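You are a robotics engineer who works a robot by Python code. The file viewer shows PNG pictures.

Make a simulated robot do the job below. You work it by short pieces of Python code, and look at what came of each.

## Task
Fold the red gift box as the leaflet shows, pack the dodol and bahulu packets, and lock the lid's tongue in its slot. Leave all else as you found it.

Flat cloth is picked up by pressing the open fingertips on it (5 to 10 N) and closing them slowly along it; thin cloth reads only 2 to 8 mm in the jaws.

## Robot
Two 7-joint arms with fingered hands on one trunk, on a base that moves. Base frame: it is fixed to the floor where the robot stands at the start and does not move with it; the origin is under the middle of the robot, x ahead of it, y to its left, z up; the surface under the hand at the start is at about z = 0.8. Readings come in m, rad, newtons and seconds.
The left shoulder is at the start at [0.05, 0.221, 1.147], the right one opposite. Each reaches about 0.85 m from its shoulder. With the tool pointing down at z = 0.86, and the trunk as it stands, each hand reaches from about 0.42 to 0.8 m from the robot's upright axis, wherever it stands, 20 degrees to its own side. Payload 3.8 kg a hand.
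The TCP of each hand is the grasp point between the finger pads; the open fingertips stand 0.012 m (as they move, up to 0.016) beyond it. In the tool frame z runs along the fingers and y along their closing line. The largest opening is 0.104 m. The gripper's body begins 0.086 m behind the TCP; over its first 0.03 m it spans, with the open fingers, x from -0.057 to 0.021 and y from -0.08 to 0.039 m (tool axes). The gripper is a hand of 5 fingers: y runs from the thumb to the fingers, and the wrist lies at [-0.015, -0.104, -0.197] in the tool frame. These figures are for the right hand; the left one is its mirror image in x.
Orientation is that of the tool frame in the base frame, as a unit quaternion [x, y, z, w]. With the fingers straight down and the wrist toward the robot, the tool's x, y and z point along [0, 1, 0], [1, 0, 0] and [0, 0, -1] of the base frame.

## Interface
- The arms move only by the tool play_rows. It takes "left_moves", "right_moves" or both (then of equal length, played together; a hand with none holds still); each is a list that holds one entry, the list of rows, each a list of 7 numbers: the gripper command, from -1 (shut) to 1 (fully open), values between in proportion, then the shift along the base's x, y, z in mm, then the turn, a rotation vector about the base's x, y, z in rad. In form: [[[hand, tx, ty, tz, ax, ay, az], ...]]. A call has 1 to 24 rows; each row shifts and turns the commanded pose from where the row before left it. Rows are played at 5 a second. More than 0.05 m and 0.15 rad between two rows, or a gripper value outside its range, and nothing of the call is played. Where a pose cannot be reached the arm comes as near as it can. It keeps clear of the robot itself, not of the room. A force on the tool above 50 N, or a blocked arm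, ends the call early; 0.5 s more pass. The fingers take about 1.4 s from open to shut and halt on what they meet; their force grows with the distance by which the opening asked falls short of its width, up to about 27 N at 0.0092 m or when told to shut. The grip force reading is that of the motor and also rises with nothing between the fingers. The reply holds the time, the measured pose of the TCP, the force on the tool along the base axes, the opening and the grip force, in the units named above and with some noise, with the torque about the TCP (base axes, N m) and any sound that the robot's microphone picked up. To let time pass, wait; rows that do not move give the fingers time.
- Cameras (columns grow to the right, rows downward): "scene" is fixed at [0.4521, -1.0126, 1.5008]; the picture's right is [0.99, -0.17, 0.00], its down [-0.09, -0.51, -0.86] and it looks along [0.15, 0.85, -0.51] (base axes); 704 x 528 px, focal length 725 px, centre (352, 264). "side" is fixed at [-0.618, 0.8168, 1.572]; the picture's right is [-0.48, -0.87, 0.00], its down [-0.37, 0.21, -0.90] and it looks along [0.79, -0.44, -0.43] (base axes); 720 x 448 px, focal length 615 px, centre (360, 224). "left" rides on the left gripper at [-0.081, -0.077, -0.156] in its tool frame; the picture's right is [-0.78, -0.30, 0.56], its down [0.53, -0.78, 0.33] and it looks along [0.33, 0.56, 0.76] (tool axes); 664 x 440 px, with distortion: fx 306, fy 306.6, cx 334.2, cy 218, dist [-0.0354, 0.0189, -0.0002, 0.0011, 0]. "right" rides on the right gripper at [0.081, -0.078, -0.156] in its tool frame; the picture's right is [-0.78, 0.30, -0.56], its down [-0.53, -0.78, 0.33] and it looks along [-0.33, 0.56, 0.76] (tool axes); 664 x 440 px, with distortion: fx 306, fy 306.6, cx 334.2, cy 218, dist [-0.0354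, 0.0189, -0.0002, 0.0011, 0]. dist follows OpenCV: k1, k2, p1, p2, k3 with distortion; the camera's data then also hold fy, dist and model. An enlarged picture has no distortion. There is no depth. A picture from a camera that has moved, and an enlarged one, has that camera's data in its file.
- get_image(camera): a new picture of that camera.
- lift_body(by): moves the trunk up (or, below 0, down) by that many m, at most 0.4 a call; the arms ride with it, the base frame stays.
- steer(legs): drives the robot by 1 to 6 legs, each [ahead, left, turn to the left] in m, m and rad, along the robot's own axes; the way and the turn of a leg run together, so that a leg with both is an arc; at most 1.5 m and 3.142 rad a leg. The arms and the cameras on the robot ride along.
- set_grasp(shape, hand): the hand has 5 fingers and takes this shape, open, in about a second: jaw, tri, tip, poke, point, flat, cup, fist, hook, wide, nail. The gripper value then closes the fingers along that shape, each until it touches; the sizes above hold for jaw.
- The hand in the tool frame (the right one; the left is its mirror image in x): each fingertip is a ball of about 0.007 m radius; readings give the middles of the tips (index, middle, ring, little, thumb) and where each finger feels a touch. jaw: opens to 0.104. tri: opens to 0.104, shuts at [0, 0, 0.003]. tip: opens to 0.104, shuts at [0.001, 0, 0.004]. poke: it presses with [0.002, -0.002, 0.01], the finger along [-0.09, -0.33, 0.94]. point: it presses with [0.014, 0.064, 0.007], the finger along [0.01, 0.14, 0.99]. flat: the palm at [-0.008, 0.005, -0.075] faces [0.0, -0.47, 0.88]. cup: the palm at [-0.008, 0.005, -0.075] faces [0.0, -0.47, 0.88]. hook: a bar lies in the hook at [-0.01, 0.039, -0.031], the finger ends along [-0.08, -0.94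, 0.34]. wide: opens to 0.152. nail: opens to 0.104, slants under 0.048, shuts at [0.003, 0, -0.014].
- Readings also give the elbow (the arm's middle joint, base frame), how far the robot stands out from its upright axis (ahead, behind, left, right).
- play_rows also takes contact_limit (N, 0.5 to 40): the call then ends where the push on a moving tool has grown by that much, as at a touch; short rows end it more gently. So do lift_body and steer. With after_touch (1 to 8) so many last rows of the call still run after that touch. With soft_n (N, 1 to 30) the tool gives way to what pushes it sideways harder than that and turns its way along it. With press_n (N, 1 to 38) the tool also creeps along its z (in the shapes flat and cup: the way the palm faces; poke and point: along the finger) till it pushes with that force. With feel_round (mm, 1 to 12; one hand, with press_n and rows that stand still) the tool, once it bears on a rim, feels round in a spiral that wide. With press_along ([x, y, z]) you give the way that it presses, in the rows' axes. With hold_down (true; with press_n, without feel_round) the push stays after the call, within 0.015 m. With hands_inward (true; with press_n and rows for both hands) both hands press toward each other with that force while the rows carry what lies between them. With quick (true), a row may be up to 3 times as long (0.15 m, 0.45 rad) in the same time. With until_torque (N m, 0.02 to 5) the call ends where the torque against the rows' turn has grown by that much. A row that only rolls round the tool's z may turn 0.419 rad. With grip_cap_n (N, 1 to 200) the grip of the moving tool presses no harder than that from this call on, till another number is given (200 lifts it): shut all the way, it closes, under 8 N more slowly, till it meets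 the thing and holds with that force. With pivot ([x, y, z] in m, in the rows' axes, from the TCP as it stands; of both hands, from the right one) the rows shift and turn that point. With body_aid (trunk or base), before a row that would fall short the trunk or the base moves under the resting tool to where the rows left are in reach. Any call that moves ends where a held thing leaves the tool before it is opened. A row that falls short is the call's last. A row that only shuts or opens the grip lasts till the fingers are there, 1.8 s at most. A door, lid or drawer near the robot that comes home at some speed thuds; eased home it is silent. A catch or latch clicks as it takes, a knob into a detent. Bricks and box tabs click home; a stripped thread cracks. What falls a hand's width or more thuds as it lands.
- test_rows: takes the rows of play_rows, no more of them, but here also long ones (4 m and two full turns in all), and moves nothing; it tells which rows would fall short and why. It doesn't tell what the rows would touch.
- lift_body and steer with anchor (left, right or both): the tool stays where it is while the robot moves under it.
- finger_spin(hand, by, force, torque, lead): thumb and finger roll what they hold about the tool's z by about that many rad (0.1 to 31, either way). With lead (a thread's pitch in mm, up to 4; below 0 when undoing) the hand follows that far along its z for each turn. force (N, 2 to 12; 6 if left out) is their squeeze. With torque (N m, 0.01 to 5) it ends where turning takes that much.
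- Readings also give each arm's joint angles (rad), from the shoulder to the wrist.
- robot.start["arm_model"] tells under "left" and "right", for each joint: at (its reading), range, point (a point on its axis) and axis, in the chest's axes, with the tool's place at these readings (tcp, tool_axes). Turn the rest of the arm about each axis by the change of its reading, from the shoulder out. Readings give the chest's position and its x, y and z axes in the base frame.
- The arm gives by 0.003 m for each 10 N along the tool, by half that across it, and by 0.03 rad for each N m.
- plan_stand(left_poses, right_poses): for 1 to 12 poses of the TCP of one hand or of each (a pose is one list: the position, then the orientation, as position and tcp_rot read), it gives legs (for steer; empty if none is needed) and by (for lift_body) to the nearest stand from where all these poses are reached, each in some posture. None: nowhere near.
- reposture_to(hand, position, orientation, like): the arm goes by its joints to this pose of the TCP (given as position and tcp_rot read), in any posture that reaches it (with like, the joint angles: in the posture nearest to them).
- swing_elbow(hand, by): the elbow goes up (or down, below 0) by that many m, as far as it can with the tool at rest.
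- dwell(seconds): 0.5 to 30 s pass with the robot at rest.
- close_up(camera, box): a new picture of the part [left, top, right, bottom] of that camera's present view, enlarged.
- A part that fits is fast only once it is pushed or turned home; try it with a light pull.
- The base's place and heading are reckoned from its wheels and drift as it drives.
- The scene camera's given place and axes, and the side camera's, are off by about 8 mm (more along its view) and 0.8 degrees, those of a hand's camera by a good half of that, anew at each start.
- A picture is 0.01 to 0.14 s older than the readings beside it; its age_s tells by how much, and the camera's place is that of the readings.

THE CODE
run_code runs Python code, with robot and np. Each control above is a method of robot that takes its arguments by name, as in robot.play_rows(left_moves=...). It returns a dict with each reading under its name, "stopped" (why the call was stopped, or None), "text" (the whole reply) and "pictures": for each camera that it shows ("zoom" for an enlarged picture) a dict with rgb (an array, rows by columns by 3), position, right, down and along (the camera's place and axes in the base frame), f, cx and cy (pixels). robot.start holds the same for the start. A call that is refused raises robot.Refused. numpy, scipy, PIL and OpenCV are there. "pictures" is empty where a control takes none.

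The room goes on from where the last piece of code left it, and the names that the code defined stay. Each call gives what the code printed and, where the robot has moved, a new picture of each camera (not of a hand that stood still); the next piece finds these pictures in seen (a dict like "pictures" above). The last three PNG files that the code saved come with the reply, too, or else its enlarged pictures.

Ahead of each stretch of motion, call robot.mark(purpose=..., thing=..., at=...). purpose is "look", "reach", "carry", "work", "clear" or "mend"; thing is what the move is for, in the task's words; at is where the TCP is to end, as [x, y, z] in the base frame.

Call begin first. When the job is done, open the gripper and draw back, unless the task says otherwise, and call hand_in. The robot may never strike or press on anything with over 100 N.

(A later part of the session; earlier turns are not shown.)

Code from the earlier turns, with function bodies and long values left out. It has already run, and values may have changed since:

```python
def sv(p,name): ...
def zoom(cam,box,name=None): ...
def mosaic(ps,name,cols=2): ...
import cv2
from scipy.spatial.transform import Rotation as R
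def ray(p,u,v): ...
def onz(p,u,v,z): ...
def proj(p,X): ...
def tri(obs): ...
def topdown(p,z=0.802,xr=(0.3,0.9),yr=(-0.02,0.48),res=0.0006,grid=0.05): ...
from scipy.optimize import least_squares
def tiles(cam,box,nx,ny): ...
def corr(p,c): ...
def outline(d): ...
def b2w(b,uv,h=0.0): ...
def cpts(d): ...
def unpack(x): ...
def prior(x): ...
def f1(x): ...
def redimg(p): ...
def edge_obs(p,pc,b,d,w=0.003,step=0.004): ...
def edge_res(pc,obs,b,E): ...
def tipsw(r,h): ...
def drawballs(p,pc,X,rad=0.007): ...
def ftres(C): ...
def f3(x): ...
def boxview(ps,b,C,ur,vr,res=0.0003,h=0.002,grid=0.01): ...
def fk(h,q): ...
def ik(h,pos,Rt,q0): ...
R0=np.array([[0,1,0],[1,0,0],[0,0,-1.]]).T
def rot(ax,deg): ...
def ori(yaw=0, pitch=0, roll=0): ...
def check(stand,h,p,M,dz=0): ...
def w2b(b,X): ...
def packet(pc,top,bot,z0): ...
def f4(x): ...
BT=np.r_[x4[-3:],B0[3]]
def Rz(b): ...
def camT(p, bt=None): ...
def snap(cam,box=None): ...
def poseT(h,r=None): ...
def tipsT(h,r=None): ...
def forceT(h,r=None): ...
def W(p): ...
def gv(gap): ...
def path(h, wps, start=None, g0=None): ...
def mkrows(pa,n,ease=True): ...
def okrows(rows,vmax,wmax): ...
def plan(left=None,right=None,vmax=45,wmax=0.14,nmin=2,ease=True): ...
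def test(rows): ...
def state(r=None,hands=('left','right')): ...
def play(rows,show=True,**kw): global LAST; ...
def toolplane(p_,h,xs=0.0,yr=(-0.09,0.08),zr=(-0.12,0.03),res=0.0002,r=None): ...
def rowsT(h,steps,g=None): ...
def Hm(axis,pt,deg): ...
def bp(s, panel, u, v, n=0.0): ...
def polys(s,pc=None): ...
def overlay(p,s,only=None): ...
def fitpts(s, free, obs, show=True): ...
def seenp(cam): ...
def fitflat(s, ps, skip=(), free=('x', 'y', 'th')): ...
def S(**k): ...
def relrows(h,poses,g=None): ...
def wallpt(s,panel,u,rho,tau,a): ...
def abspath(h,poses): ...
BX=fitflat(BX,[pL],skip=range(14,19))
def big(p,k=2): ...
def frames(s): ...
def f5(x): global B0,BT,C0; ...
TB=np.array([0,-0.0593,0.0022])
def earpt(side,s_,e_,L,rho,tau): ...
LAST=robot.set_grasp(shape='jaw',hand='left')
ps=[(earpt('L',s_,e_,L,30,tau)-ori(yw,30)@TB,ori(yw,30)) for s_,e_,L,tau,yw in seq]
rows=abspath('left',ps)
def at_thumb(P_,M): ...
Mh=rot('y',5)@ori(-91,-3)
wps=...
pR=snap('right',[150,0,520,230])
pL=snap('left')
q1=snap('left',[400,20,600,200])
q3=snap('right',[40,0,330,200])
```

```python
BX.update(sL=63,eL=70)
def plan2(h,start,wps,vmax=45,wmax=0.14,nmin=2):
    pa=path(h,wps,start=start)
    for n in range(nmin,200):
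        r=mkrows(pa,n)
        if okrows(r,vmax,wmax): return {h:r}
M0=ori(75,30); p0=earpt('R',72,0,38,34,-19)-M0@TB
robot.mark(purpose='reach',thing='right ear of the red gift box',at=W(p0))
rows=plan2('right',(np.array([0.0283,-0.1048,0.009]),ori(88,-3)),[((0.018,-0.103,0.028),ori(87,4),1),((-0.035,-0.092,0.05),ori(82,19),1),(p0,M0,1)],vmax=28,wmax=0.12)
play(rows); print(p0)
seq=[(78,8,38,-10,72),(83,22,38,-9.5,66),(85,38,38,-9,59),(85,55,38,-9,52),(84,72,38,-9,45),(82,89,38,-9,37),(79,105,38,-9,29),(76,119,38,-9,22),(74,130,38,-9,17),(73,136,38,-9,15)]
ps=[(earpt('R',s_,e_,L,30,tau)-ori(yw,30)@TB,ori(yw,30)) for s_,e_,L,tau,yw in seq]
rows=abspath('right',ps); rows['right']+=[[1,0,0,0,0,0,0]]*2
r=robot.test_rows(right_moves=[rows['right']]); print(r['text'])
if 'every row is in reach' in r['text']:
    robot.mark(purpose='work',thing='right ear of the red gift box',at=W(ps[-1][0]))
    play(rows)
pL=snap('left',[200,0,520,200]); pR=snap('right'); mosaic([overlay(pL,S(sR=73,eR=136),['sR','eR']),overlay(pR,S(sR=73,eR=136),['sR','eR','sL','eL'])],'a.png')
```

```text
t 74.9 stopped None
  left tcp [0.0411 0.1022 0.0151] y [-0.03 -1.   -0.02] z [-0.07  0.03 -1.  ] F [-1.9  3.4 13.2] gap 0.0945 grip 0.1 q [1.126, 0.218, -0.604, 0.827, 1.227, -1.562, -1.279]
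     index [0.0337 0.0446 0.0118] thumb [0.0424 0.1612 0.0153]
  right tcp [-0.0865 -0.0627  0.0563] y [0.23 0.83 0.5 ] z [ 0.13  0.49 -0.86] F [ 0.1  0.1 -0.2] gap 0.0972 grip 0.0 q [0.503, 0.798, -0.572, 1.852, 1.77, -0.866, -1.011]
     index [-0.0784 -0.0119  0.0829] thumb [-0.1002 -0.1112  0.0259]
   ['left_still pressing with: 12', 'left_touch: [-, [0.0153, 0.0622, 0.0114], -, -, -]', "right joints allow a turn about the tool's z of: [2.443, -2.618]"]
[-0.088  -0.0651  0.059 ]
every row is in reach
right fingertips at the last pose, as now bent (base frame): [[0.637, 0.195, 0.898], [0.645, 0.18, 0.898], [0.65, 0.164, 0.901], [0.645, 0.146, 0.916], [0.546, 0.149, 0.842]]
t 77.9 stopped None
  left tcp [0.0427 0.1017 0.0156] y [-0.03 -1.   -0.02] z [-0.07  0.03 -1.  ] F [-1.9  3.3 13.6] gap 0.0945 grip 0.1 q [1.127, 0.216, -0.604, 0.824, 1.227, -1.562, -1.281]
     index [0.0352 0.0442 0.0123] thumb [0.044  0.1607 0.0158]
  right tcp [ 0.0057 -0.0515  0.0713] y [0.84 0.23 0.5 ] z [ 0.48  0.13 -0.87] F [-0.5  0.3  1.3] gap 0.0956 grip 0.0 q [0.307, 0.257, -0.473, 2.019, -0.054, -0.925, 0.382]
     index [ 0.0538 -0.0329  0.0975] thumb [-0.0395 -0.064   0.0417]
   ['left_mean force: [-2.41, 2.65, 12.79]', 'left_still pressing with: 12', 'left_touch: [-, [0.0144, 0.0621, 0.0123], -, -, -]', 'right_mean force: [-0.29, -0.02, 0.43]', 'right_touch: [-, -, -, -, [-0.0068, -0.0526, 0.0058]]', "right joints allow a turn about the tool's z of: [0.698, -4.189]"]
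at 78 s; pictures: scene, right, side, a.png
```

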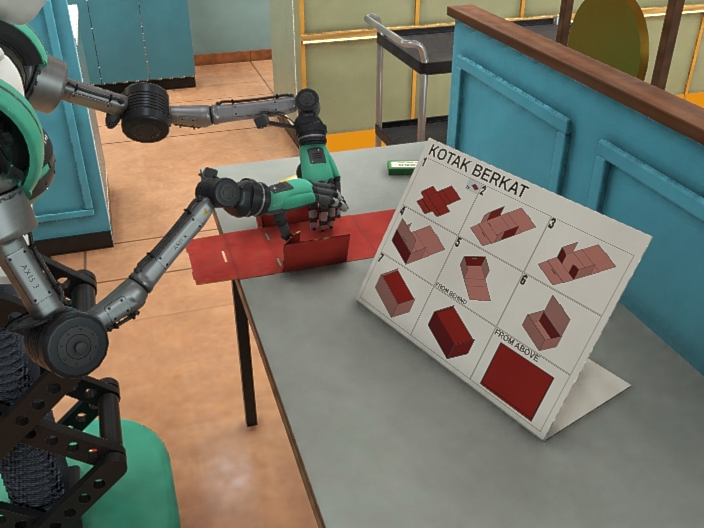

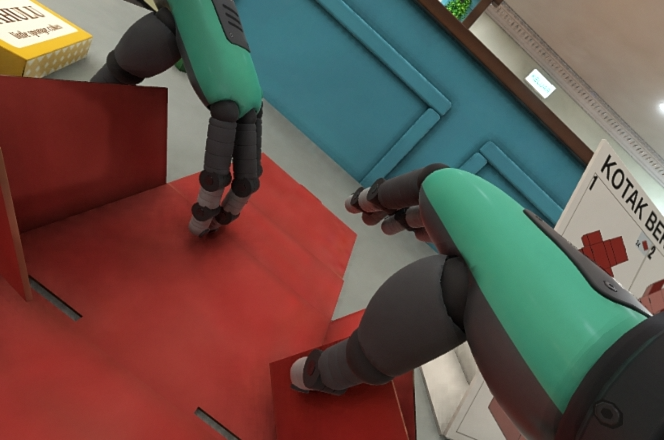

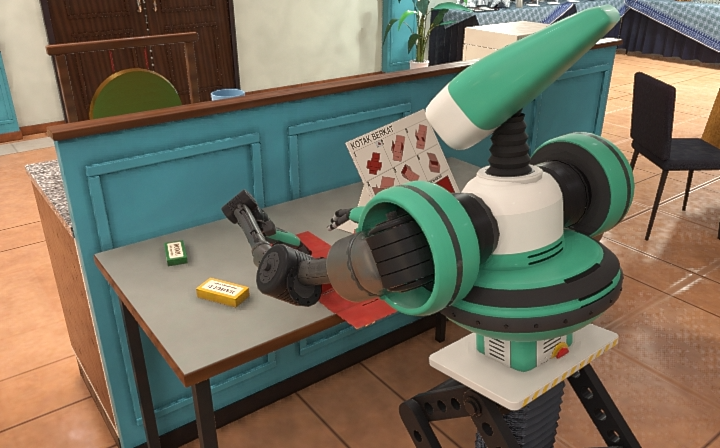

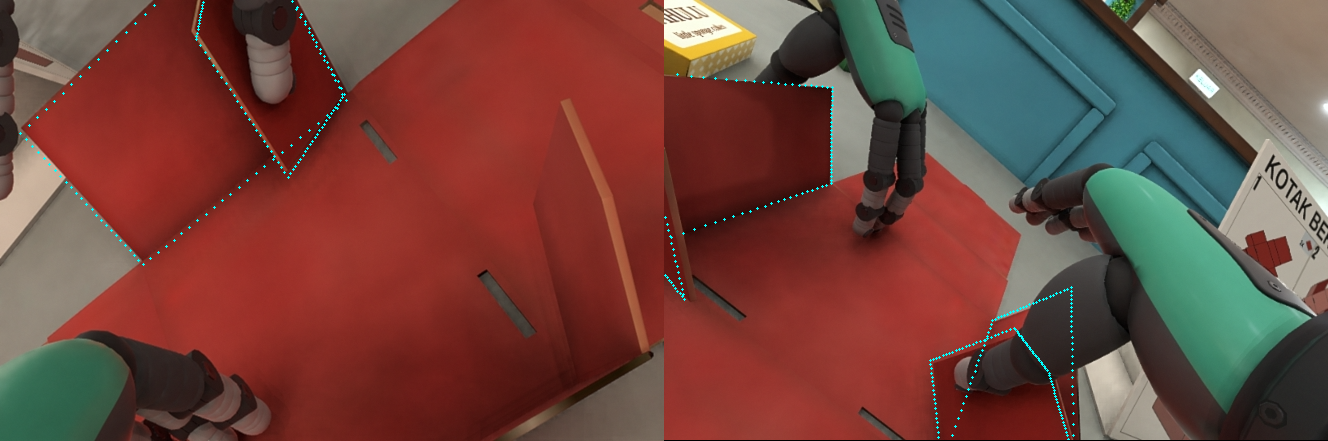

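```python
def handcaps(h,p,M,tips=None,gap=0.104):
    k=(0.104-gap)/2
    th=[(0,-0.0593+k,0.002,.0075),(0,-0.0535+k*.78,-0.019,.009),(0.001,-0.044+k*.45,-0.052,.0105),(0.003,-0.033+k*.1,-0.085,.015)]
    fi=[[(0.006,0.058-k,0.003,.0062),(0.009,0.048-k*.45,-0.028,.008),(0.012,0.030,-0.072,.009)],
        [(-0.011,0.0594-k,0.004,.0065),(-0.010,0.057-k*.45,-0.036,.0085),(-0.009,0.034,-0.080,.009)],
        [(-0.028,0.060-k,0.0,.0065),(-0.028,0.054-k*.45,-0.040,.008),(-0.028,0.029,-0.082,.009)],
        [(-0.043,0.057-k*.9,-0.019,.006),(-0.044,0.046-k*.4,-0.050,.0075),(-0.046,0.022,-0.084,.008)]]
    caps=[('thumb%d'%i,th[i],th[i+1]) for i in range(3)]
    for n,f in zip(['index','middle','ring','little'],fi): caps+=[(n+str(i),f[i],f[i+1]) for i in range(2)]
    for x in(0.008,-0.012,-0.03,-0.044): caps.append(('palm',(x,0.024,-0.082,.013),(x*0.8-0.003,-0.035,-0.118,.018)))
    caps.append(('wrist',(-0.015,-0.058,-0.151,.038),(-0.015,-0.104,-0.197,.04)))
    caps.append(('cam',(0.081,-0.078,-0.156,.02),(0.081,-0.08,-0.16,.02))); caps.append(('bracket',(0.081,-0.08,-0.16,.01),(0.01,-0.08,-0.17,.01)))
    sg=np.array([-1,1,1]) if h=='left' else np.ones(3); out=[]
    for n,a,b_ in caps:
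        a=np.array(a);b_=np.array(b_); m=max(2,int(np.linalg.norm(a[:3]-b_[:3])/0.004))
        for t in np.linspace(0,1,m):
            c=a+t*(b_-a); out.append((n,p+M@(c[:3]*sg),c[3]))
    return out
def drawhand(p,caps):
    pc=camT(p); im=np.ascontiguousarray(np.asarray(p['rgb']).astype(np.uint8)).copy(); mk=np.zeros(im.shape[:2],np.uint8)
    for n,c,r_ in caps:
        z=(c-pc['position'])@pc['along']
        if z<0.03: continue
        dv=c-pc['position']; dv/=np.linalg.norm(dv); e1=np.cross(dv,[0.1,0.2,1]); e1/=np.linalg.norm(e1); e2=np.cross(dv,e1); th=np.linspace(0,6.283,20)
        uv=proj(pc,c+r_*(np.cos(th)[:,None]*e1+np.sin(th)[:,None]*e2))
        if abs(uv).max()<4000: cv2.fillConvexPoly(mk,uv.astype(np.int32),1)
    im[cv2.morphologyEx(mk,cv2.MORPH_GRADIENT,np.ones((2,2),np.uint8))>0]=(0,255,255)
    return {'rgb':im}
qa=snap('right',[60,0,320,260]); qb=snap('scene',[190,95,370,260]); qc=snap('right',[270,140,560,420]); qd=snap('left',[40,0,330,200])
cl=handcaps('left',*poseT('left')); cr=handcaps('right',*poseT('right'))
mosaic([drawhand(qa,cl),drawhand(qb,cl+cr),drawhand(qc,[c for c in cr if c[0] not in('cam','bracket','wrist')]),drawhand(qd,cr)],'a.png')
```

```text
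at 81 s; pictures: a.png
```

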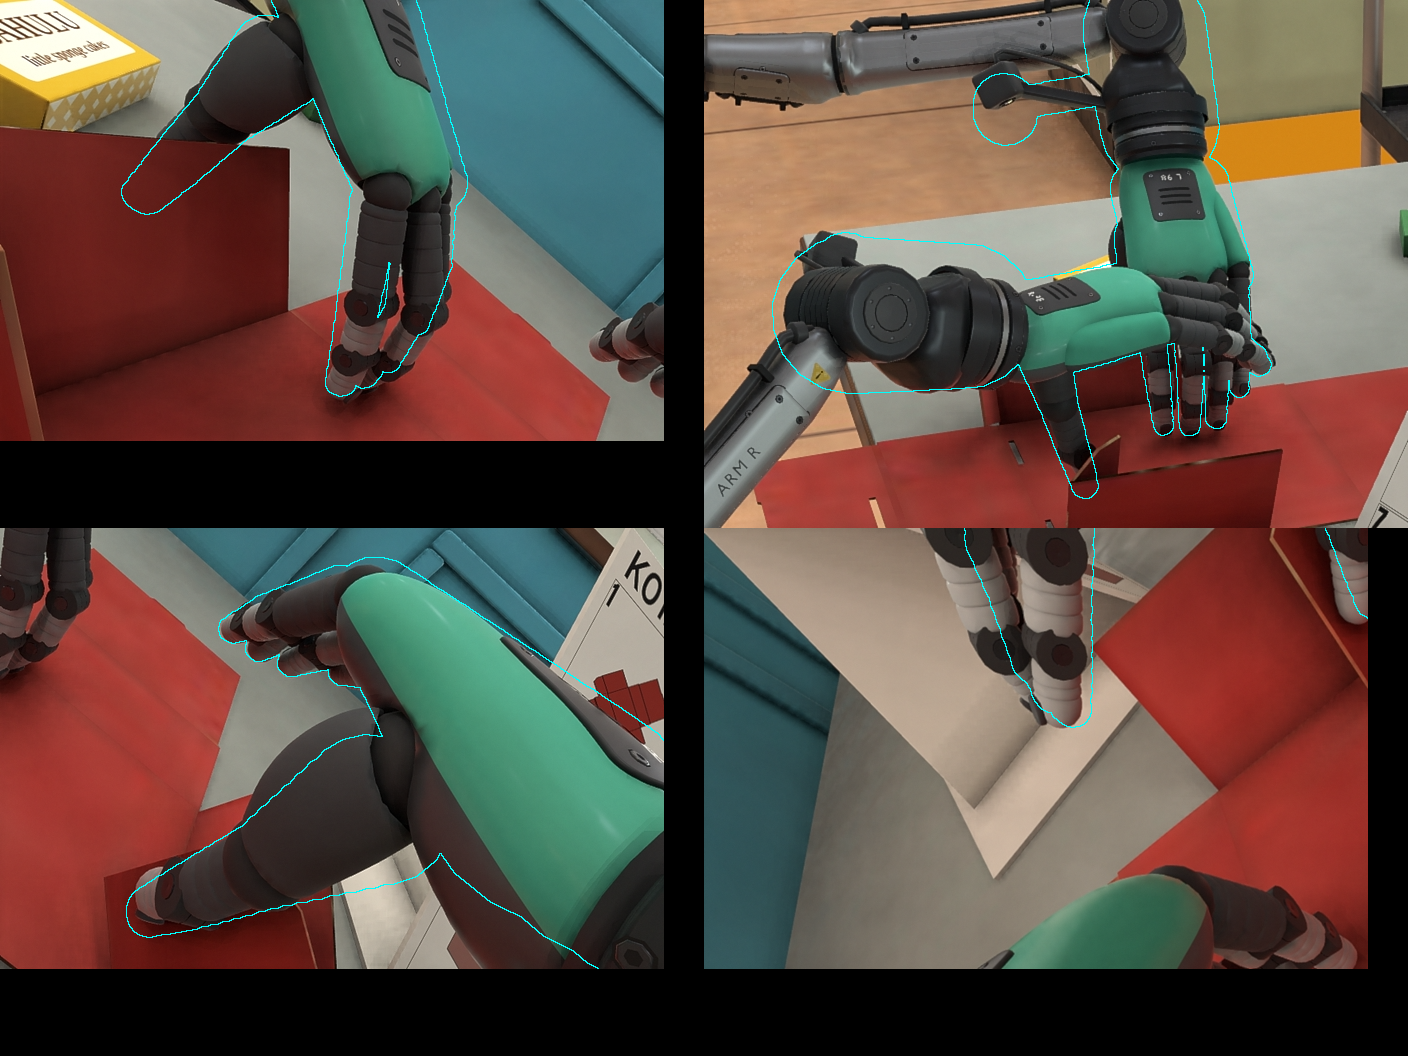

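```python
def handcaps(h,p,M,tips=None,gap=0.104):
    k=(0.104-gap)/2
    th=[(0,-0.0593+k,0.002,.0075),(0,-0.0535+k*.78,-0.019,.009),(0.001,-0.043+k*.45,-0.048,.0105),(0.003,-0.033+k*.2,-0.072,.0155),(0.003,-0.028,-0.088,.014)]
    fi=[[(0.006,0.058-k,0.003,.0062),(0.009,0.048-k*.45,-0.028,.008),(0.011,0.030,-0.072,.009)],
        [(-0.011,0.0594-k,0.004,.0065),(-0.010,0.054-k*.45,-0.036,.0085),(-0.009,0.032,-0.080,.009)],
        [(-0.028,0.060-k,0.0,.0065),(-0.028,0.052-k*.45,-0.040,.008),(-0.028,0.029,-0.082,.009)],
        [(-0.043,0.057-k*.9,-0.019,.006),(-0.044,0.046-k*.4,-0.050,.0075),(-0.046,0.022,-0.084,.008)]]
    caps=[('thumb%d'%i,th[i],th[i+1]) for i in range(4)]
    for n,f in zip(['index','middle','ring','little'],fi): caps+=[(n+str(i),f[i],f[i+1]) for i in range(2)]
    for x in(0.008,-0.012,-0.03,-0.044): caps.append(('palm',(x,0.024,-0.082,.013),(x*0.8-0.003,-0.035,-0.118,.018)))
    caps.append(('wrist',(-0.015,-0.058,-0.151,.036),(-0.015,-0.104,-0.197,.04)))
    caps.append(('cam',(0.085,-0.085,-0.166,.019),(0.085,-0.086,-0.167,.019))); caps.append(('bracket',(0.081,-0.085,-0.168,.008),(0.01,-0.08,-0.17,.008)))
    sg=np.array([-1,1,1]) if h=='left' else np.ones(3); out=[]
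    for n,a,b_ in caps:
        a=np.array(a);b_=np.array(b_); m=max(2,int(np.linalg.norm(a[:3]-b_[:3])/0.004))
        for t in np.linspace(0,1,m):
            c=a+t*(b_-a); out.append((n,p+M@(c[:3]*sg),c[3]))
    return out
def dpoly(X,Q):
    n=np.cross(Q[1]-Q[0],Q[-1]-Q[0]); n/=np.linalg.norm(n); e1=(Q[1]-Q[0])/np.linalg.norm(Q[1]-Q[0]); e2=np.cross(n,e1)
    q2=np.stack([(Q-Q[0])@e1,(Q-Q[0])@e2],1).astype(np.float32)*1000; hh=(X-Q[0])@n
    dd=np.array([max(0,-cv2.pointPolygonTest(q2,(float(a),float(b_)),True))/1000 for a,b_ in zip((X-Q[0])@e1*1000,(X-Q[0])@e2*1000)])
    return np.hypot(dd,hh)
LEAF=np.array([[0.0347,-0.2163,0.0],[0.160,-0.617,0],[0.3019,-0.5745,0.2624],[0.1767,-0.1731,0.2655]])
def clear(h,p,M,s,gap=0.104,other=None,lim=0.008,caps=None):
    cs=caps or handcaps(h,p,M,gap=gap); X=np.array([c[1] for c in cs]); rr=np.array([c[2] for c in cs]); nm=np.array([c[0] for c in cs]); out={}
    D={k:dpoly(X,Q)-0.001-rr for k,Q in polys(s).items() if not k.startswith('slot')}
    ue=-0.1415+X[:,1]*0.021
    D['table']=np.hypot(np.maximum(ue-X[:,0],0),np.maximum(X[:,2],0))-rr
    D['leaflet']=dpoly(X,LEAF)-rr-0.015
    if other is not None:
        Y=np.array([c[1] for c in other]); ro=np.array([c[2] for c in other]); D['other']=(np.linalg.norm(X[:,None]-Y[None],axis=2)-ro[None]).min(1)-rr-0.01
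    for k,dd in D.items():
        for n in set(nm[dd<lim]): out[n+'/'+k]=int(round(dd[nm==n].min()*1000))
    return dict(sorted(out.items(),key=lambda a:a[1]))
def ori2(yaw,pitch,roll):
    # y by yaw and pitch; then roll about y (roll>0: z swings left)
    return rot('z',yaw)@rot('y',-pitch)@rot('x',roll)@R0
def fpt(f,r_,v,tau): return bp(S(f1=f),'front',-62.5-r_,v,tau)
CL=handcaps('left',*poseT('left'))
cand=[(0,93,-77,-24,(-24,28,50)),(0,93,-77,-16,(-24,28,50)),(12,90,-77,-16,(-25,28,49)),(25,82,-77,-15,(-26,28,48)),(38,72,-76,-13.5,(-27,27,46)),(50,63,-75,-12,(-28,25,45)),(62,56,-73,-11,(-29,23,43)),(74,51,-71,-9.5,(-30,20,42)),(84,48,-69,-8.7,(-30,18,42)),(89,47,-68,-8.5,(-30,17,42))]
for f,r_,v,tau,o in cand:
    M=ori2(*o); p=fpt(f,r_,v,tau)-M@TB
    print(f,(p+M@TB).round(3),'idx',(p+M@[0.006,0.058,0.003]).round(3),clear('right',p,M,S(f1=f,sR=72 if f<45 else 58,eR=max(70,f)),other=CL))
```

```text
0 [-0.158 -0.07  -0.023] idx [-0.063 -0.108  0.036] {'thumb1/inner': -1, 'thumb0/inner': 0, 'index0/sR': 3, 'index0/eR': 3, 'thumb0/table': 7}
0 [-0.158 -0.07  -0.015] idx [-0.063 -0.108  0.044] {'thumb1/inner': -6, 'thumb0/inner': -6, 'index0/sR': 1, 'index0/eR': 1, 'thumb0/table': 7}
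12 [-0.156 -0.071  0.004] idx [-0.062 -0.109  0.063] {'thumb1/inner': -5, 'thumb0/inner': -5, 'index0/sR': -4, 'index0/eR': -4, 'thumb0/table': 6}
25 [-0.145 -0.071  0.022] idx [-0.052 -0.111  0.081] {'thumb1/inner': -5, 'thumb0/inner': -5, 'index0/sR': 1, 'thumb0/strip': 4, 'thumb1/strip': 6, 'index0/eR': 6, 'thumb0/front': 7, 'middle0/sR': 8}
38 [-0.13  -0.07   0.035] idx [-0.036 -0.112  0.091] {'thumb1/inner': -5, 'thumb0/inner': -4, 'thumb0/strip': -1, 'thumb1/strip': 0, 'thumb0/front': 2, 'thumb1/front': 4}
50 [-0.114 -0.069  0.042] idx [-0.02  -0.114  0.094] {'thumb1/inner': -4, 'thumb1/strip': -3, 'thumb0/strip': -2, 'thumb0/inner': -2, 'thumb1/front': -1, 'thumb0/front': -1, 'thumb2/inner': 7}
62 [-0.101 -0.068  0.045] idx [-0.005 -0.115  0.094] {'thumb1/inner': -2, 'thumb1/front': -1, 'thumb1/strip': -1, 'thumb0/front': 0, 'thumb0/strip': 0, 'thumb0/inner': 2, 'thumb2/inner': 5}
74 [-0.088 -0.066  0.047] idx [ 0.009 -0.116  0.091] {'thumb1/front': 1, 'thumb0/front': 1, 'thumb1/strip': 1, 'thumb1/inner': 1, 'thumb0/strip': 3, 'thumb0/eR': 5, 'thumb2/inner': 6, 'thumb0/inner': 6, 'middle0/sR': 7}
84 [-0.078 -0.064  0.048] idx [ 0.02  -0.115  0.087] {'thumb0/front': 0, 'thumb1/front': 3, 'thumb0/eR': 3, 'thumb1/strip': 4, 'middle0/sR': 4, 'thumb1/inner': 5, 'thumb0/strip': 7}
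89 [-0.074 -0.063  0.048] idx [ 0.025 -0.114  0.085] {'thumb0/front': 0, 'middle0/sR': 2, 'thumb0/eR': 3, 'thumb1/front': 4, 'thumb1/strip': 6, 'thumb1/inner': 7, 'ring0/sR': 7, 'thumb1/eR': 7}
at 81 s; pictures: none, as the robot has not moved
```

```python
cand=[(0,94,-79,-27,(-40,30,42)),(0,94,-78,-18,(-40,30,42)),(12,91,-78,-18,(-40,30,42)),(25,82,-77,-16,(-41,29,42)),(38,71,-76,-13.5,(-42,27,42)),(50,62,-75,-11,(-42,25,42)),(62,55,-73,-9.5,(-41,23,42)),(74,50,-71,-8.7,(-40,20,42)),(83,48,-69,-8.5,(-39,18,42)),(88,47,-68,-8.5,(-38,17,42))]
LIFT=[]
for f,r_,v,tau,o in cand:
    M=ori2(*o); p=fpt(f,r_,v,tau)-M@TB; LIFT.append((p,M,1))
    print(f,(p+M@TB).round(3),'idx',(p+M@[0.006,0.058,0.003]).round(3),clear('right',p,M,S(f1=f,sR=72 if f<45 else 58,eR=max(70,f)),other=CL))
APP=[at_thumb(earpt('R',73,115,38,31,-9),ori2(10,31,2)),at_thumb(earpt('R',73,92,38,32,-9),ori2(3,32,5)),at_thumb(earpt('R',72,68,38,34,-10),ori2(-6,33,9)),
 at_thumb((-0.112,-0.078,0.046),ori2(-18,33,17)),at_thumb((-0.145,-0.104,0.03),ori2(-32,32,30)),at_thumb((-0.164,-0.106,0.0),ori2(-39,30,40)),at_thumb((-0.163,-0.096,-0.022),ori2(-40,30,42)),LIFT[0]]
pa=path('right',APP)
for s_ in np.linspace(0,pa[0][-1],22):
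    p=pa[1](s_); M=pa[2](s_).as_matrix(); print((p+M@TB).round(3),clear('right',p,M,S(sR=72,eR=70),other=CL))
rows=plan(right=APP,vmax=22,wmax=0.11); test(rows)
r2=plan2('right',LIFT[0][:2],LIFT[1:],vmax=14)
big_={'right':[list(np.r_[1,Rz(BT)@(LIFT[0][0]-poseT('right')[0])*1000,Rz(BT)@R.from_matrix(LIFT[0][1]@poseT('right')[1].T).as_rotvec()])]+r2['right']}; test(big_)
```

```text
0 [-0.159 -0.072 -0.026] idx [-0.079 -0.133  0.036] {'thumb1/inner': -5, 'thumb0/inner': 0}
0 [-0.159 -0.071 -0.017] idx [-0.079 -0.132  0.045] {'thumb1/inner': -9, 'thumb0/inner': -9}
12 [-0.158 -0.071  0.002] idx [-0.078 -0.132  0.064] {'thumb1/inner': -8, 'thumb0/inner': -6, 'thumb0/table': 7}
25 [-0.146 -0.071  0.021] idx [-0.066 -0.133  0.081] {'thumb1/inner': -7, 'thumb0/inner': -4, 'thumb2/inner': 5, 'thumb0/strip': 6}
38 [-0.129 -0.07   0.034] idx [-0.049 -0.135  0.09 ] {'thumb1/inner': -7, 'thumb0/inner': -3, 'thumb0/strip': 0, 'thumb2/inner': 1, 'thumb0/front': 2, 'thumb1/strip': 2, 'thumb1/front': 6}
50 [-0.113 -0.069  0.041] idx [-0.032 -0.136  0.094] {'thumb1/inner': -4, 'thumb1/strip': -2, 'thumb0/strip': -2, 'thumb0/inner': -2, 'thumb0/front': -1, 'thumb1/front': 0, 'thumb2/inner': 0}
62 [-0.099 -0.068  0.045] idx [-0.015 -0.134  0.094] {'thumb1/inner': -1, 'thumb1/front': 0, 'thumb0/front': 0, 'thumb1/strip': 0, 'thumb0/strip': 0, 'thumb2/inner': 2, 'thumb0/inner': 2}
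74 [-0.087 -0.066  0.047] idx [-0.    -0.132  0.09 ] {'thumb0/front': 0, 'thumb1/front': 3, 'thumb1/strip': 3, 'thumb1/inner': 3, 'thumb0/strip': 4, 'thumb0/eR': 4, 'thumb2/inner': 7, 'thumb0/inner': 7}
83 [-0.079 -0.064  0.048] idx [ 0.01  -0.13   0.087] {'thumb0/front': 0, 'thumb0/eR': 3, 'thumb1/front': 5, 'thumb1/strip': 6, 'thumb1/inner': 7, 'thumb0/strip': 8}
88 [-0.075 -0.063  0.048] idx [ 0.016 -0.127  0.085] {'thumb0/front': 0, 'thumb0/eR': 3, 'thumb1/front': 6, 'thumb1/strip': 8}
[-0.043 -0.065  0.04 ] {}
[-0.05  -0.06   0.041] {}
[-0.057 -0.058  0.042] {'thumb1/eR': 2, 'thumb0/eR': 5, 'thumb2/eR': 7}
[-0.064 -0.058  0.043] {'thumb1/eR': -5, 'thumb0/eR': -3, 'thumb2/eR': 5}
[-0.071 -0.059  0.043] {'thumb1/eR': -10, 'thumb0/eR': -10, 'thumb2/eR': 6}
[-0.077 -0.061  0.043] {'thumb0/eR': -7, 'thumb1/eR': -4}
[-0.082 -0.064  0.043] {'thumb0/eR': -1, 'thumb1/eR': 3}
[-0.089 -0.067  0.043] {'thumb0/eR': 6}
[-0.096 -0.07   0.044] {}
[-0.103 -0.074  0.045] {}
[-0.111 -0.077  0.046] {}
[-0.118 -0.082  0.045] {}
[-0.125 -0.089  0.043] {}
[-0.133 -0.096  0.039] {}
[-0.14  -0.102  0.034] {}
[-0.146 -0.104  0.029] {}
[-0.154 -0.106  0.022] {}
[-0.161 -0.107  0.012] {}
[-0.164 -0.106  0.001] {}
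[-0.163 -0.101 -0.016] {}
[-0.162 -0.09  -0.024] {}
[-0.159 -0.072 -0.026] {'thumb1/inner': -5, 'thumb0/inner': 0}
18 rows: every row is in reach
right fingertips at the last pose, as now bent (base frame): [[0.52, 0.075, 0.837], [0.52, 0.062, 0.827], [0.516, 0.047, 0.82], [0.499, 0.029, 0.822], [0.436, 0.122, 0.778]]
14 rows: every row is in reach
right fingertips at the last pose, as now bent (base frame): [[0.614, 0.095, 0.886], [0.612, 0.082, 0.875], [0.606, 0.069, 0.867], [0.591, 0.05, 0.87], [0.518, 0.144, 0.851]]
at 83 s; pictures: scene, side
```

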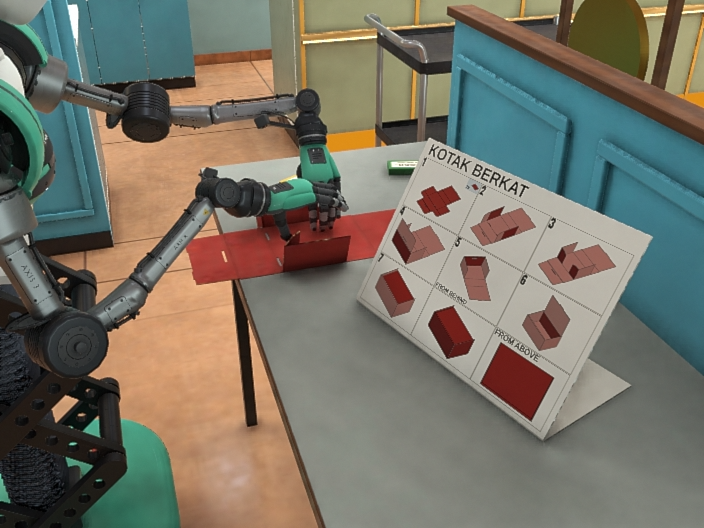

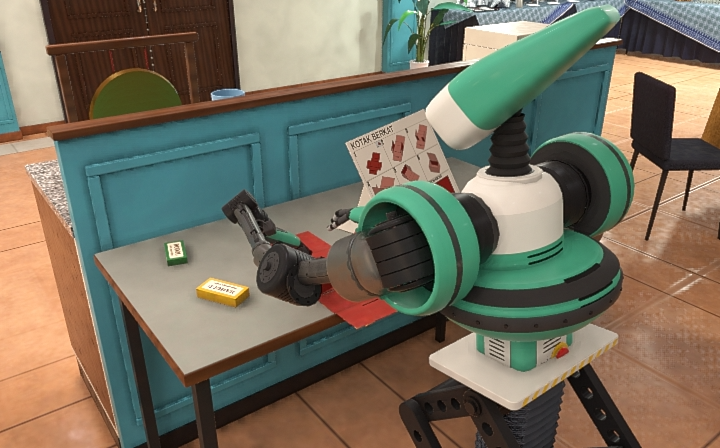

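```python
robot.mark(purpose='reach',thing='front wall of the red gift box',at=W(LIFT[0][0]))
play(rows)
pL=snap('left',[200,0,620,260]); pR=snap('right'); mosaic([overlay(pL,S(sR=70,eR=70)),overlay(pR,S(sR=70,eR=70))],'a.png')
```

```text
t 86.9 stopped None
  left tcp [0.0419 0.1005 0.0141] y [-0.02 -1.   -0.03] z [-0.07  0.03 -1.  ] F [-1.1  1.8 10.9] gap 0.0941 grip 0.0 q [1.127, 0.216, -0.604, 0.827, 1.225, -1.564, -1.278]
     index [0.0345 0.043  0.0104] thumb [0.0431 0.1595 0.0147]
  right tcp [-0.1204 -0.1054  0.0033] y [ 0.66 -0.56  0.5 ] z [ 0.72  0.28 -0.64] F [-0.6 -1.1 -0.1] gap 0.1007 grip 0.0 q [-0.389, 0.204, -0.44, 2.178, -1.203, -0.648, 1.838]
     index [-0.0792 -0.1328  0.0335] thumb [-0.1585 -0.0727 -0.0288]
   ['left_still pressing with: 12', 'left_touch: [-, [0.0158, 0.0625, 0.0109], -, -, -]', 'right_touch: [-, -, -, -, [0.0089, -0.0499, -0.0242]]', "right joints allow a turn about the tool's z of: [0.349, -1.92]"]
at 87 s; pictures: scene, right, side, a.png
```

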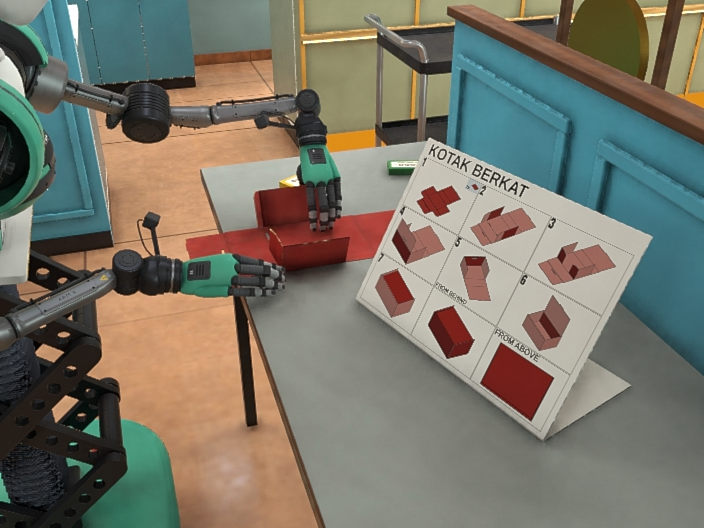

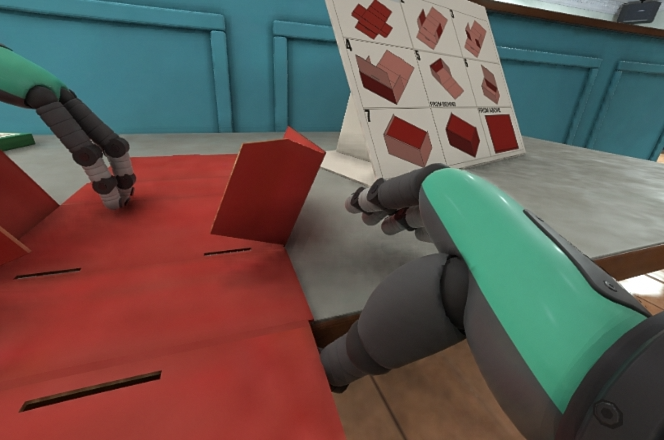

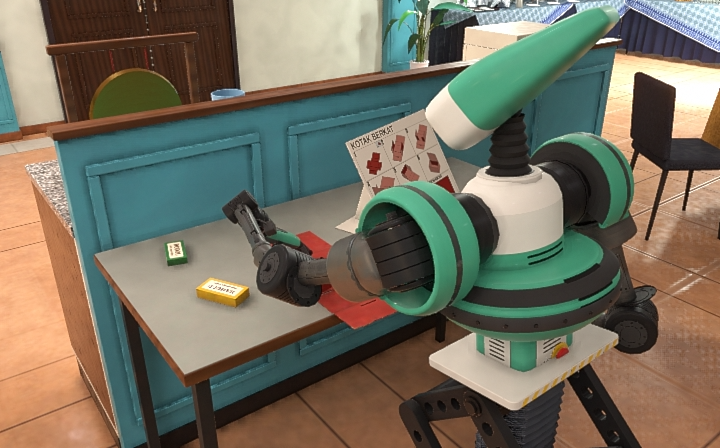

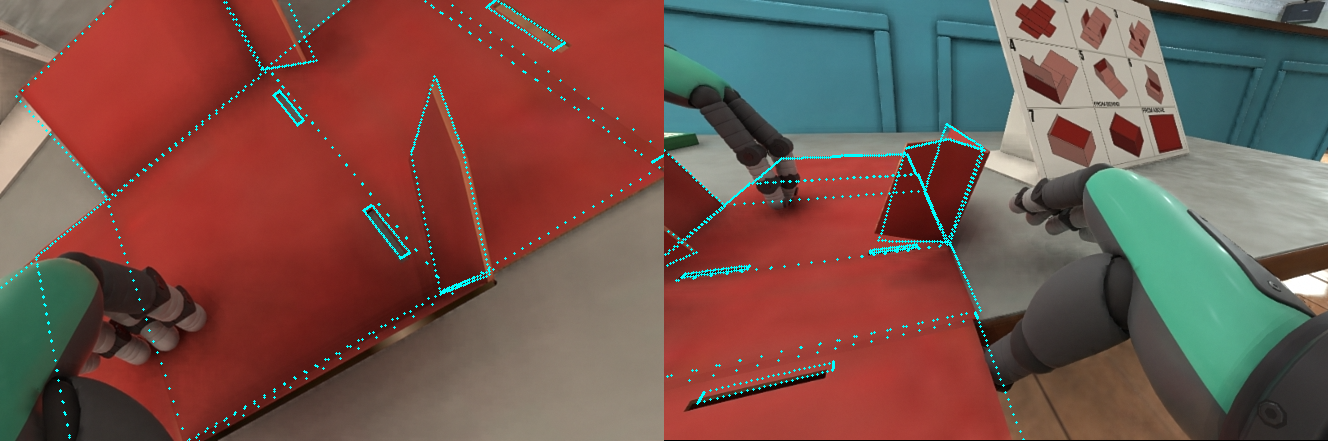

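```python
BX.update(sR=66,eR=70)
robot.mark(purpose='work',thing='front wall of the red gift box',at=W(LIFT[6][0]))
play(plan(right=LIFT[1:7],vmax=13))
pL=snap('left',[200,0,620,260]); pR=snap('right'); mosaic([overlay(pL,S(f1=63)),overlay(pR,S(f1=63))],'a.png')
```

```text
t 89.9 stopped None
  left tcp [0.0421 0.1009 0.0141] y [-0.02 -1.   -0.03] z [-0.07  0.03 -1.  ] F [-2.   1.5 12.4] gap 0.0939 grip 0.0 q [1.127, 0.218, -0.604, 0.827, 1.225, -1.562, -1.278]
     index [0.0348 0.0433 0.0105] thumb [0.0431 0.1599 0.0146]
  right tcp [-0.0556 -0.1052  0.071 ] y [ 0.7  -0.6   0.39] z [ 0.66  0.31 -0.69] F [-1.  -0.  -0.6] gap 0.098 grip 0.1 q [-0.075, 0.209, -0.447, 2.25, -0.679, -0.948, 1.445]
     index [-0.0122 -0.135   0.095 ] thumb [-0.0964 -0.0686  0.0466]
   ['left_still pressing with: 12', 'left_touch: [-, [0.0151, 0.0617, 0.0109], -, -, -]', 'right_touch: [-, -, -, -, [0.0038, -0.0542, 0.0023]]', "right joints allow a turn about the tool's z of: [0.349, -6.109]"]
at 90 s; pictures: scene, right, side, a.png
```

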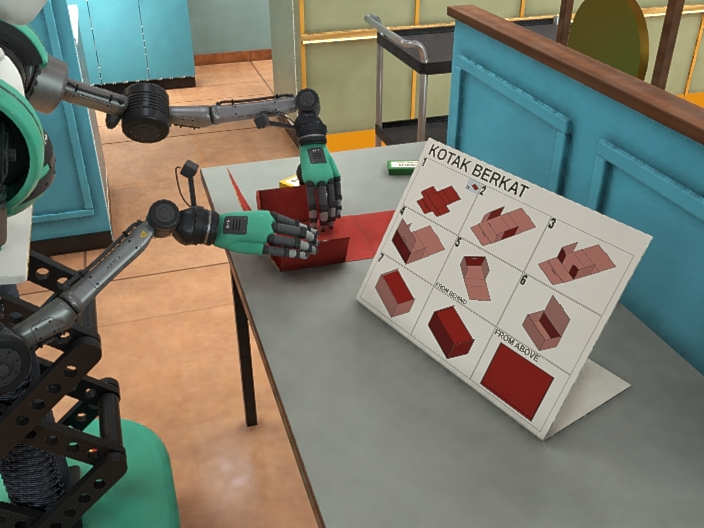

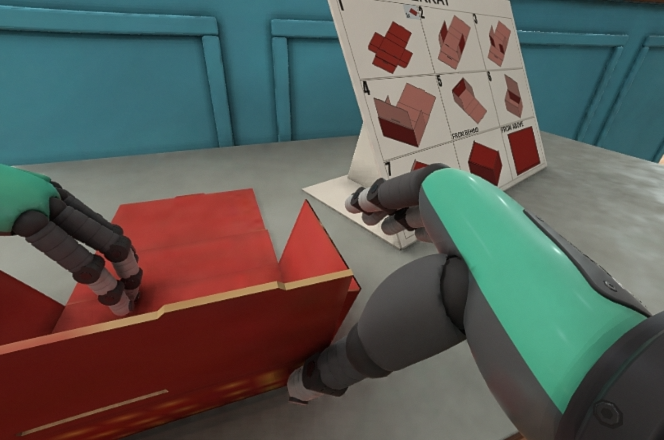

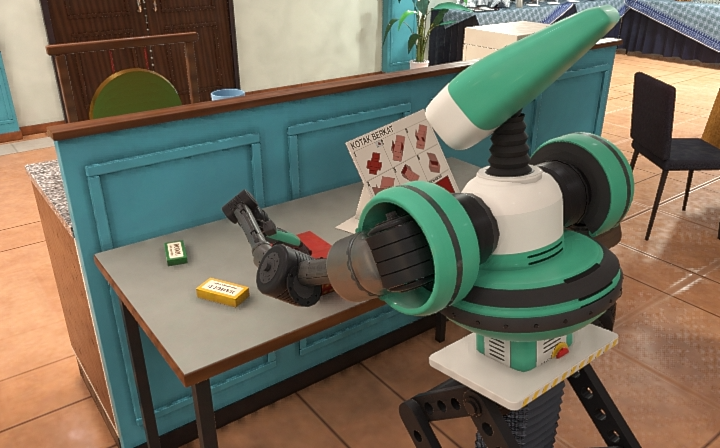

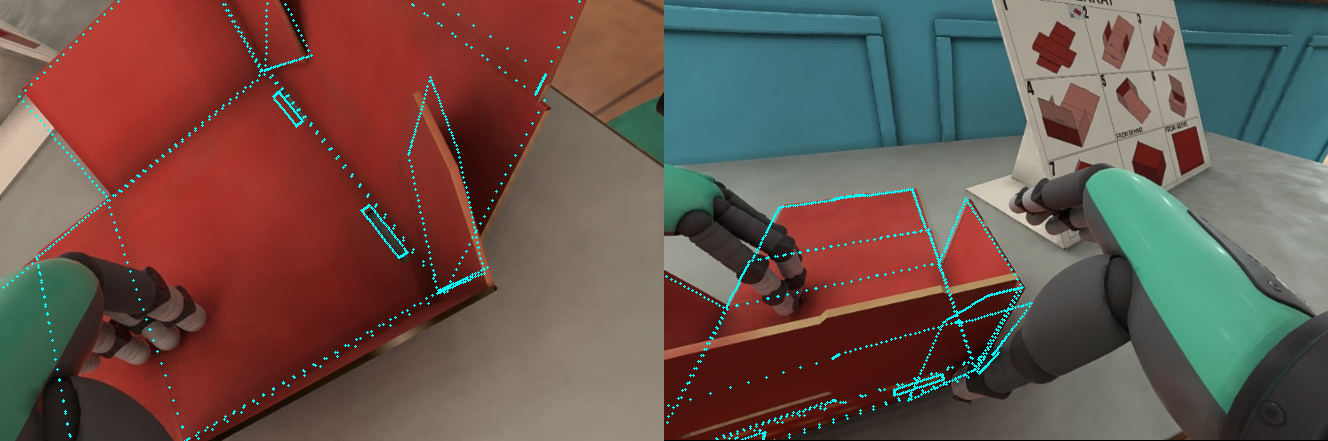

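```python
robot.mark(purpose='work',thing='front wall of the red gift box',at=W(LIFT[-1][0]))
play(plan(right=LIFT[7:],vmax=10))
print(LAST['right_fingertips'])
pL=snap('left',[200,0,620,260]); pR=snap('right'); pS=snap('scene',[230,150,370,280]); t=S(f1=88,eL=88,eR=88,sL=62,sR=65); mosaic([overlay(pL,t),overlay(pR,t),overlay(pS,t),pL],'a.png')
```

```text
t 91.3 stopped None
  left tcp [0.0423 0.1013 0.016 ] y [-0.02 -1.   -0.03] z [-0.07  0.03 -1.  ] F [ 1.2  1.5 12.1] gap 0.0944 grip 0.0 q [1.127, 0.218, -0.604, 0.829, 1.225, -1.56, -1.276]
     index [0.0352 0.0437 0.0126] thumb [0.0433 0.1603 0.0164]
  right tcp [-0.0335 -0.0985  0.0659] y [ 0.75 -0.59  0.29] z [ 0.59  0.39 -0.71] F [-1.9 -1.4  0.1] gap 0.1039 grip 0.1 q [0.028, 0.215, -0.403, 2.192, -0.445, -0.977, 1.374]
     index [ 0.013  -0.1276  0.0844] thumb [-0.0773 -0.0623  0.0475]
   ['left_still pressing with: 12', 'left_touch: [-, [0.0153, 0.0618, 0.0125], -, -, -]', 'right_touch: [-, -, -, -, [0.0014, -0.0536, 0.0042]]', "right joints allow a turn about the tool's z of: [0.524, -6.109]"]
[[0.0054, 0.0576, 0.0027], [-0.0111, 0.0594, 0.004], [-0.0281, 0.0587, -0.0001], [-0.0422, 0.0556, -0.019], [0.0006, -0.0597, 0.0016]]
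at 92 s; pictures: scene, right, side, a.png
```

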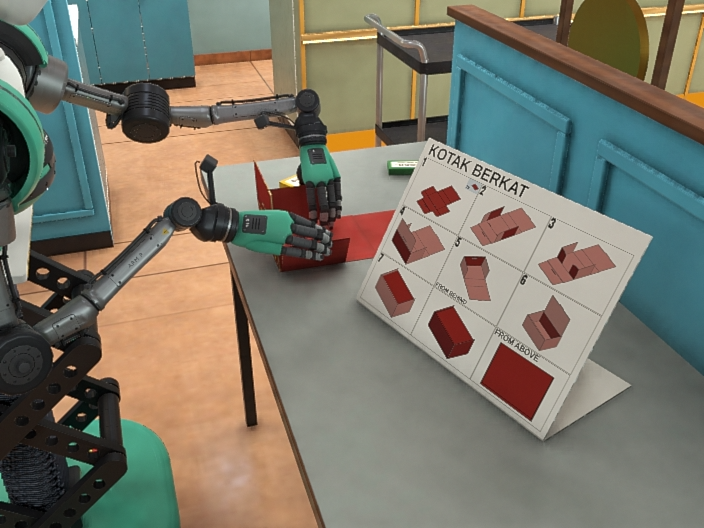

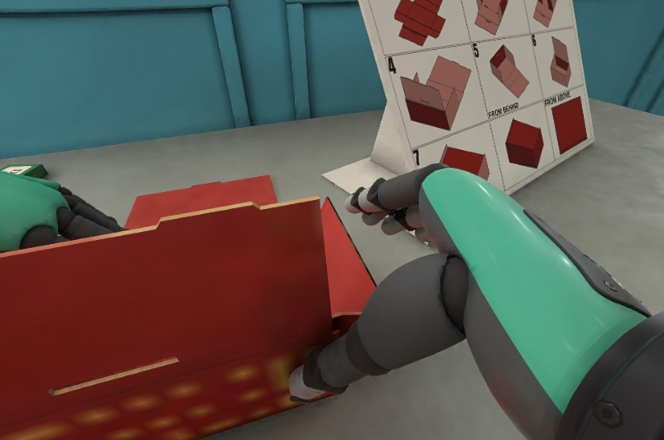

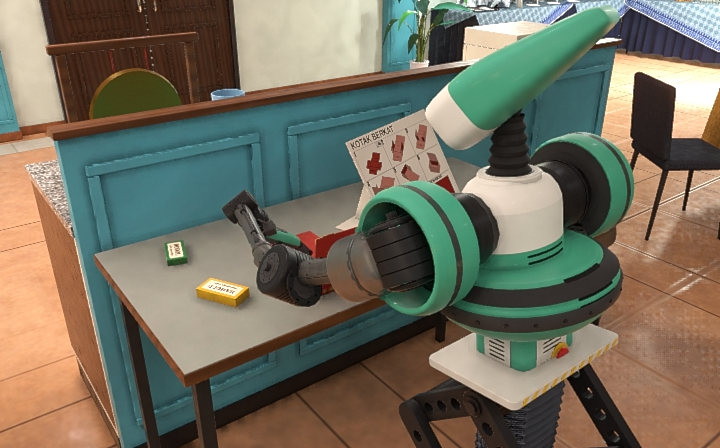

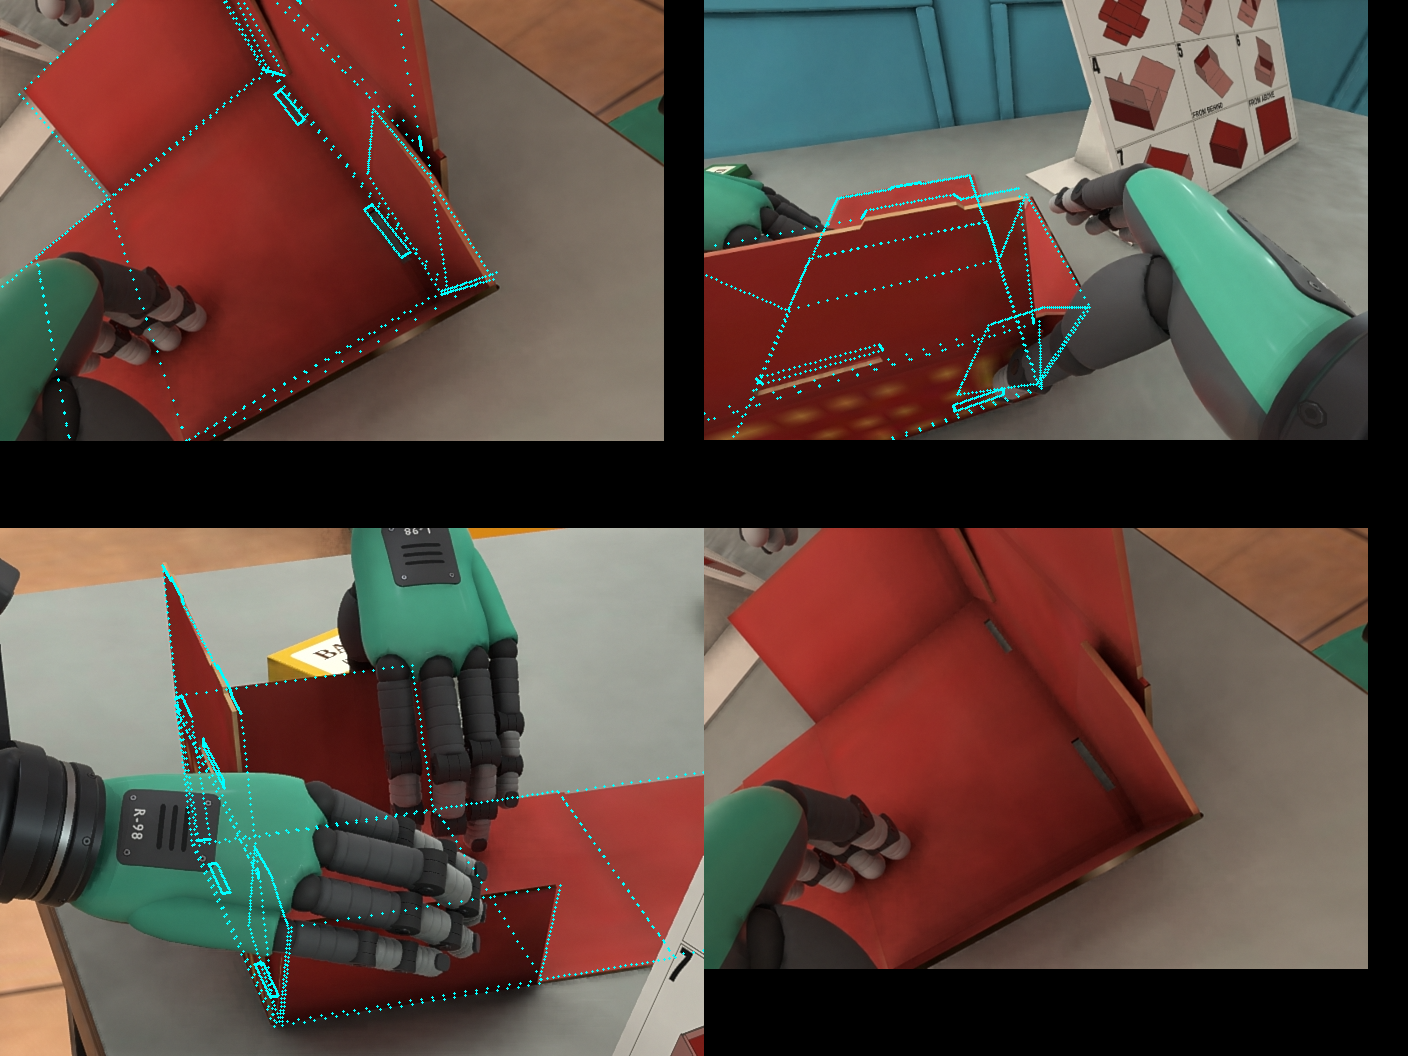

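```python
BX.update(f1=86,eL=88,eR=88,sL=59,sR=65)
MID=np.array([-0.011,0.0594,0.004]); IDX=np.array([0.0056,0.0576,0.003])
def solve_two(A,loc,v,z,roll,x0=(-20,15)):
    def f(x):
        M=ori2(x[0],x[1],roll); X=A+M@(loc-TB); return [(X[1]-v)*1000,(X[2]-z)*1000]
    x=least_squares(f,x0).x; M=ori2(x[0],x[1],roll); return A-M@TB,M,x
A0=tipsT('right')[4]; A1=A0+[0.0035,0,0]
SW=[]
for k,(s_,rl) in enumerate([(65,42),(71,42),(78,42),(84,42),(89,42)]):
    c=bp(S(sR=s_),'sR',36,-166.2+3.5,-7.5); A=A0+(A1-A0)*min(1,(k+1)/3)
    p,M,x=solve_two(A,MID,c[1],c[2],rl); SW.append((p,M,1))
    print(s_,x.round(1),'mid',(p+M@MID).round(4),'idx',(p+M@IDX).round(4),clear('right',p,M,S(f1=89,sR=s_,eR=90),other=CL,lim=0.005))
```

```text
65 [-28.5  11.8] mid [ 0.0242 -0.1247  0.0633] idx [ 0.0261 -0.1125  0.0745] {'middle0/sR': 0, 'index0/sR': 1, 'thumb0/front': 2, 'thumb1/front': 5}
71 [-24.9  13.5] mid [ 0.0287 -0.118   0.0668] idx [ 0.0295 -0.1055  0.0779] {'middle0/sR': 0, 'thumb0/front': 1, 'index0/sR': 2, 'thumb1/front': 3, 'thumb1/strip': 4, 'thumb0/eR': 4, 'thumb1/inner': 5}
78 [-20.5  15.1] mid [ 0.0332 -0.1098  0.0701] idx [ 0.0328 -0.0972  0.081 ] {'thumb0/front': 0, 'middle0/sR': 0, 'thumb1/front': 1, 'thumb1/strip': 2, 'index0/sR': 2, 'thumb1/inner': 3, 'thumb0/eR': 3, 'thumb1/eR': 5}
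84 [-16.7  16.1] mid [ 0.0358 -0.1024  0.072 ] idx [ 0.0343 -0.0898  0.0829] {'thumb1/front': 0, 'thumb0/front': 0, 'middle0/sR': 0, 'thumb1/strip': 1, 'thumb1/inner': 2, 'index0/sR': 2, 'thumb0/eR': 3, 'thumb1/eR': 4}
89 [-13.5  16.6] mid [ 0.0376 -0.0962  0.0731] idx [ 0.0354 -0.0837  0.0839] {'thumb1/front': -1, 'thumb0/front': 0, 'thumb1/strip': 0, 'middle0/sR': 0, 'thumb1/inner': 1, 'index0/sR': 2, 'thumb1/sR': 3, 'thumb1/eR': 3, 'thumb0/eR': 3, 'thumb2/inner': 4}
at 92 s; pictures: none, as the robot has not moved
```

```python
SW=[]
for k,(s_,rl) in enumerate([(65,42),(71,42),(78,42),(84,42),(88.5,42)]):
    c=bp(S(sR=s_),'sR',36,-166.2+3.5,-7.5); A=A0+np.array([0.0028,0,0])*min(1,(k+1)/3)
    p,M,x=solve_two(A,MID,c[1],c[2],rl); SW.append((p,M,1))
robot.mark(purpose='work',thing='right side wall of the red gift box',at=W(SW[-1][0]))
play(plan(right=SW,vmax=6,wmax=0.07))
print(tipsT('right'))
pL=snap('left',[200,0,620,260]); pR=snap('right',[250,130,480,420]); pS=snap('scene',[270,200,370,280]); t=S(f1=89,eL=89,eR=90,sL=59,sR=89); mosaic([overlay(pL,t),overlay(pR,t),overlay(pS,t),pL],'a.png')
```

```text
t 94.1 stopped None
  left tcp [0.0425 0.1012 0.0159] y [-0.02 -1.   -0.03] z [-0.07  0.03 -1.  ] F [ 0.5  2.1 12.7] gap 0.0944 grip 0.1 q [1.127, 0.216, -0.604, 0.827, 1.225, -1.559, -1.278]
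     index [0.0354 0.0436 0.0125] thumb [0.0435 0.1602 0.0163]
  right tcp [-0.0203 -0.0772  0.0674] y [ 0.93 -0.23  0.29] z [ 0.37  0.6  -0.71] F [-1.5 -0.4 -0.3] gap 0.0993 grip 0.0 q [0.202, 0.524, -0.41, 2.098, 0.213, -0.764, 1.105]
     index [ 0.0343 -0.0846  0.0854] thumb [-0.0741 -0.0625  0.0491]
   ['left_still pressing with: 12', 'left_touch: [-, [0.0148, 0.0615, 0.0111], -, -, -]', 'right_touch: [-, -, -, -, [-0.0011, -0.0518, 0.0039]]', "right joints allow a turn about the tool's z of: [1.571, -5.76]"]
[[ 0.0343 -0.0846  0.0854]
 [ 0.0365 -0.097   0.0745]
 [ 0.0345 -0.1123  0.0663]
 [ 0.0248 -0.1337  0.0699]
 [-0.0741 -0.0625  0.0491]]
at 94 s; pictures: scene, right, side, a.png
```

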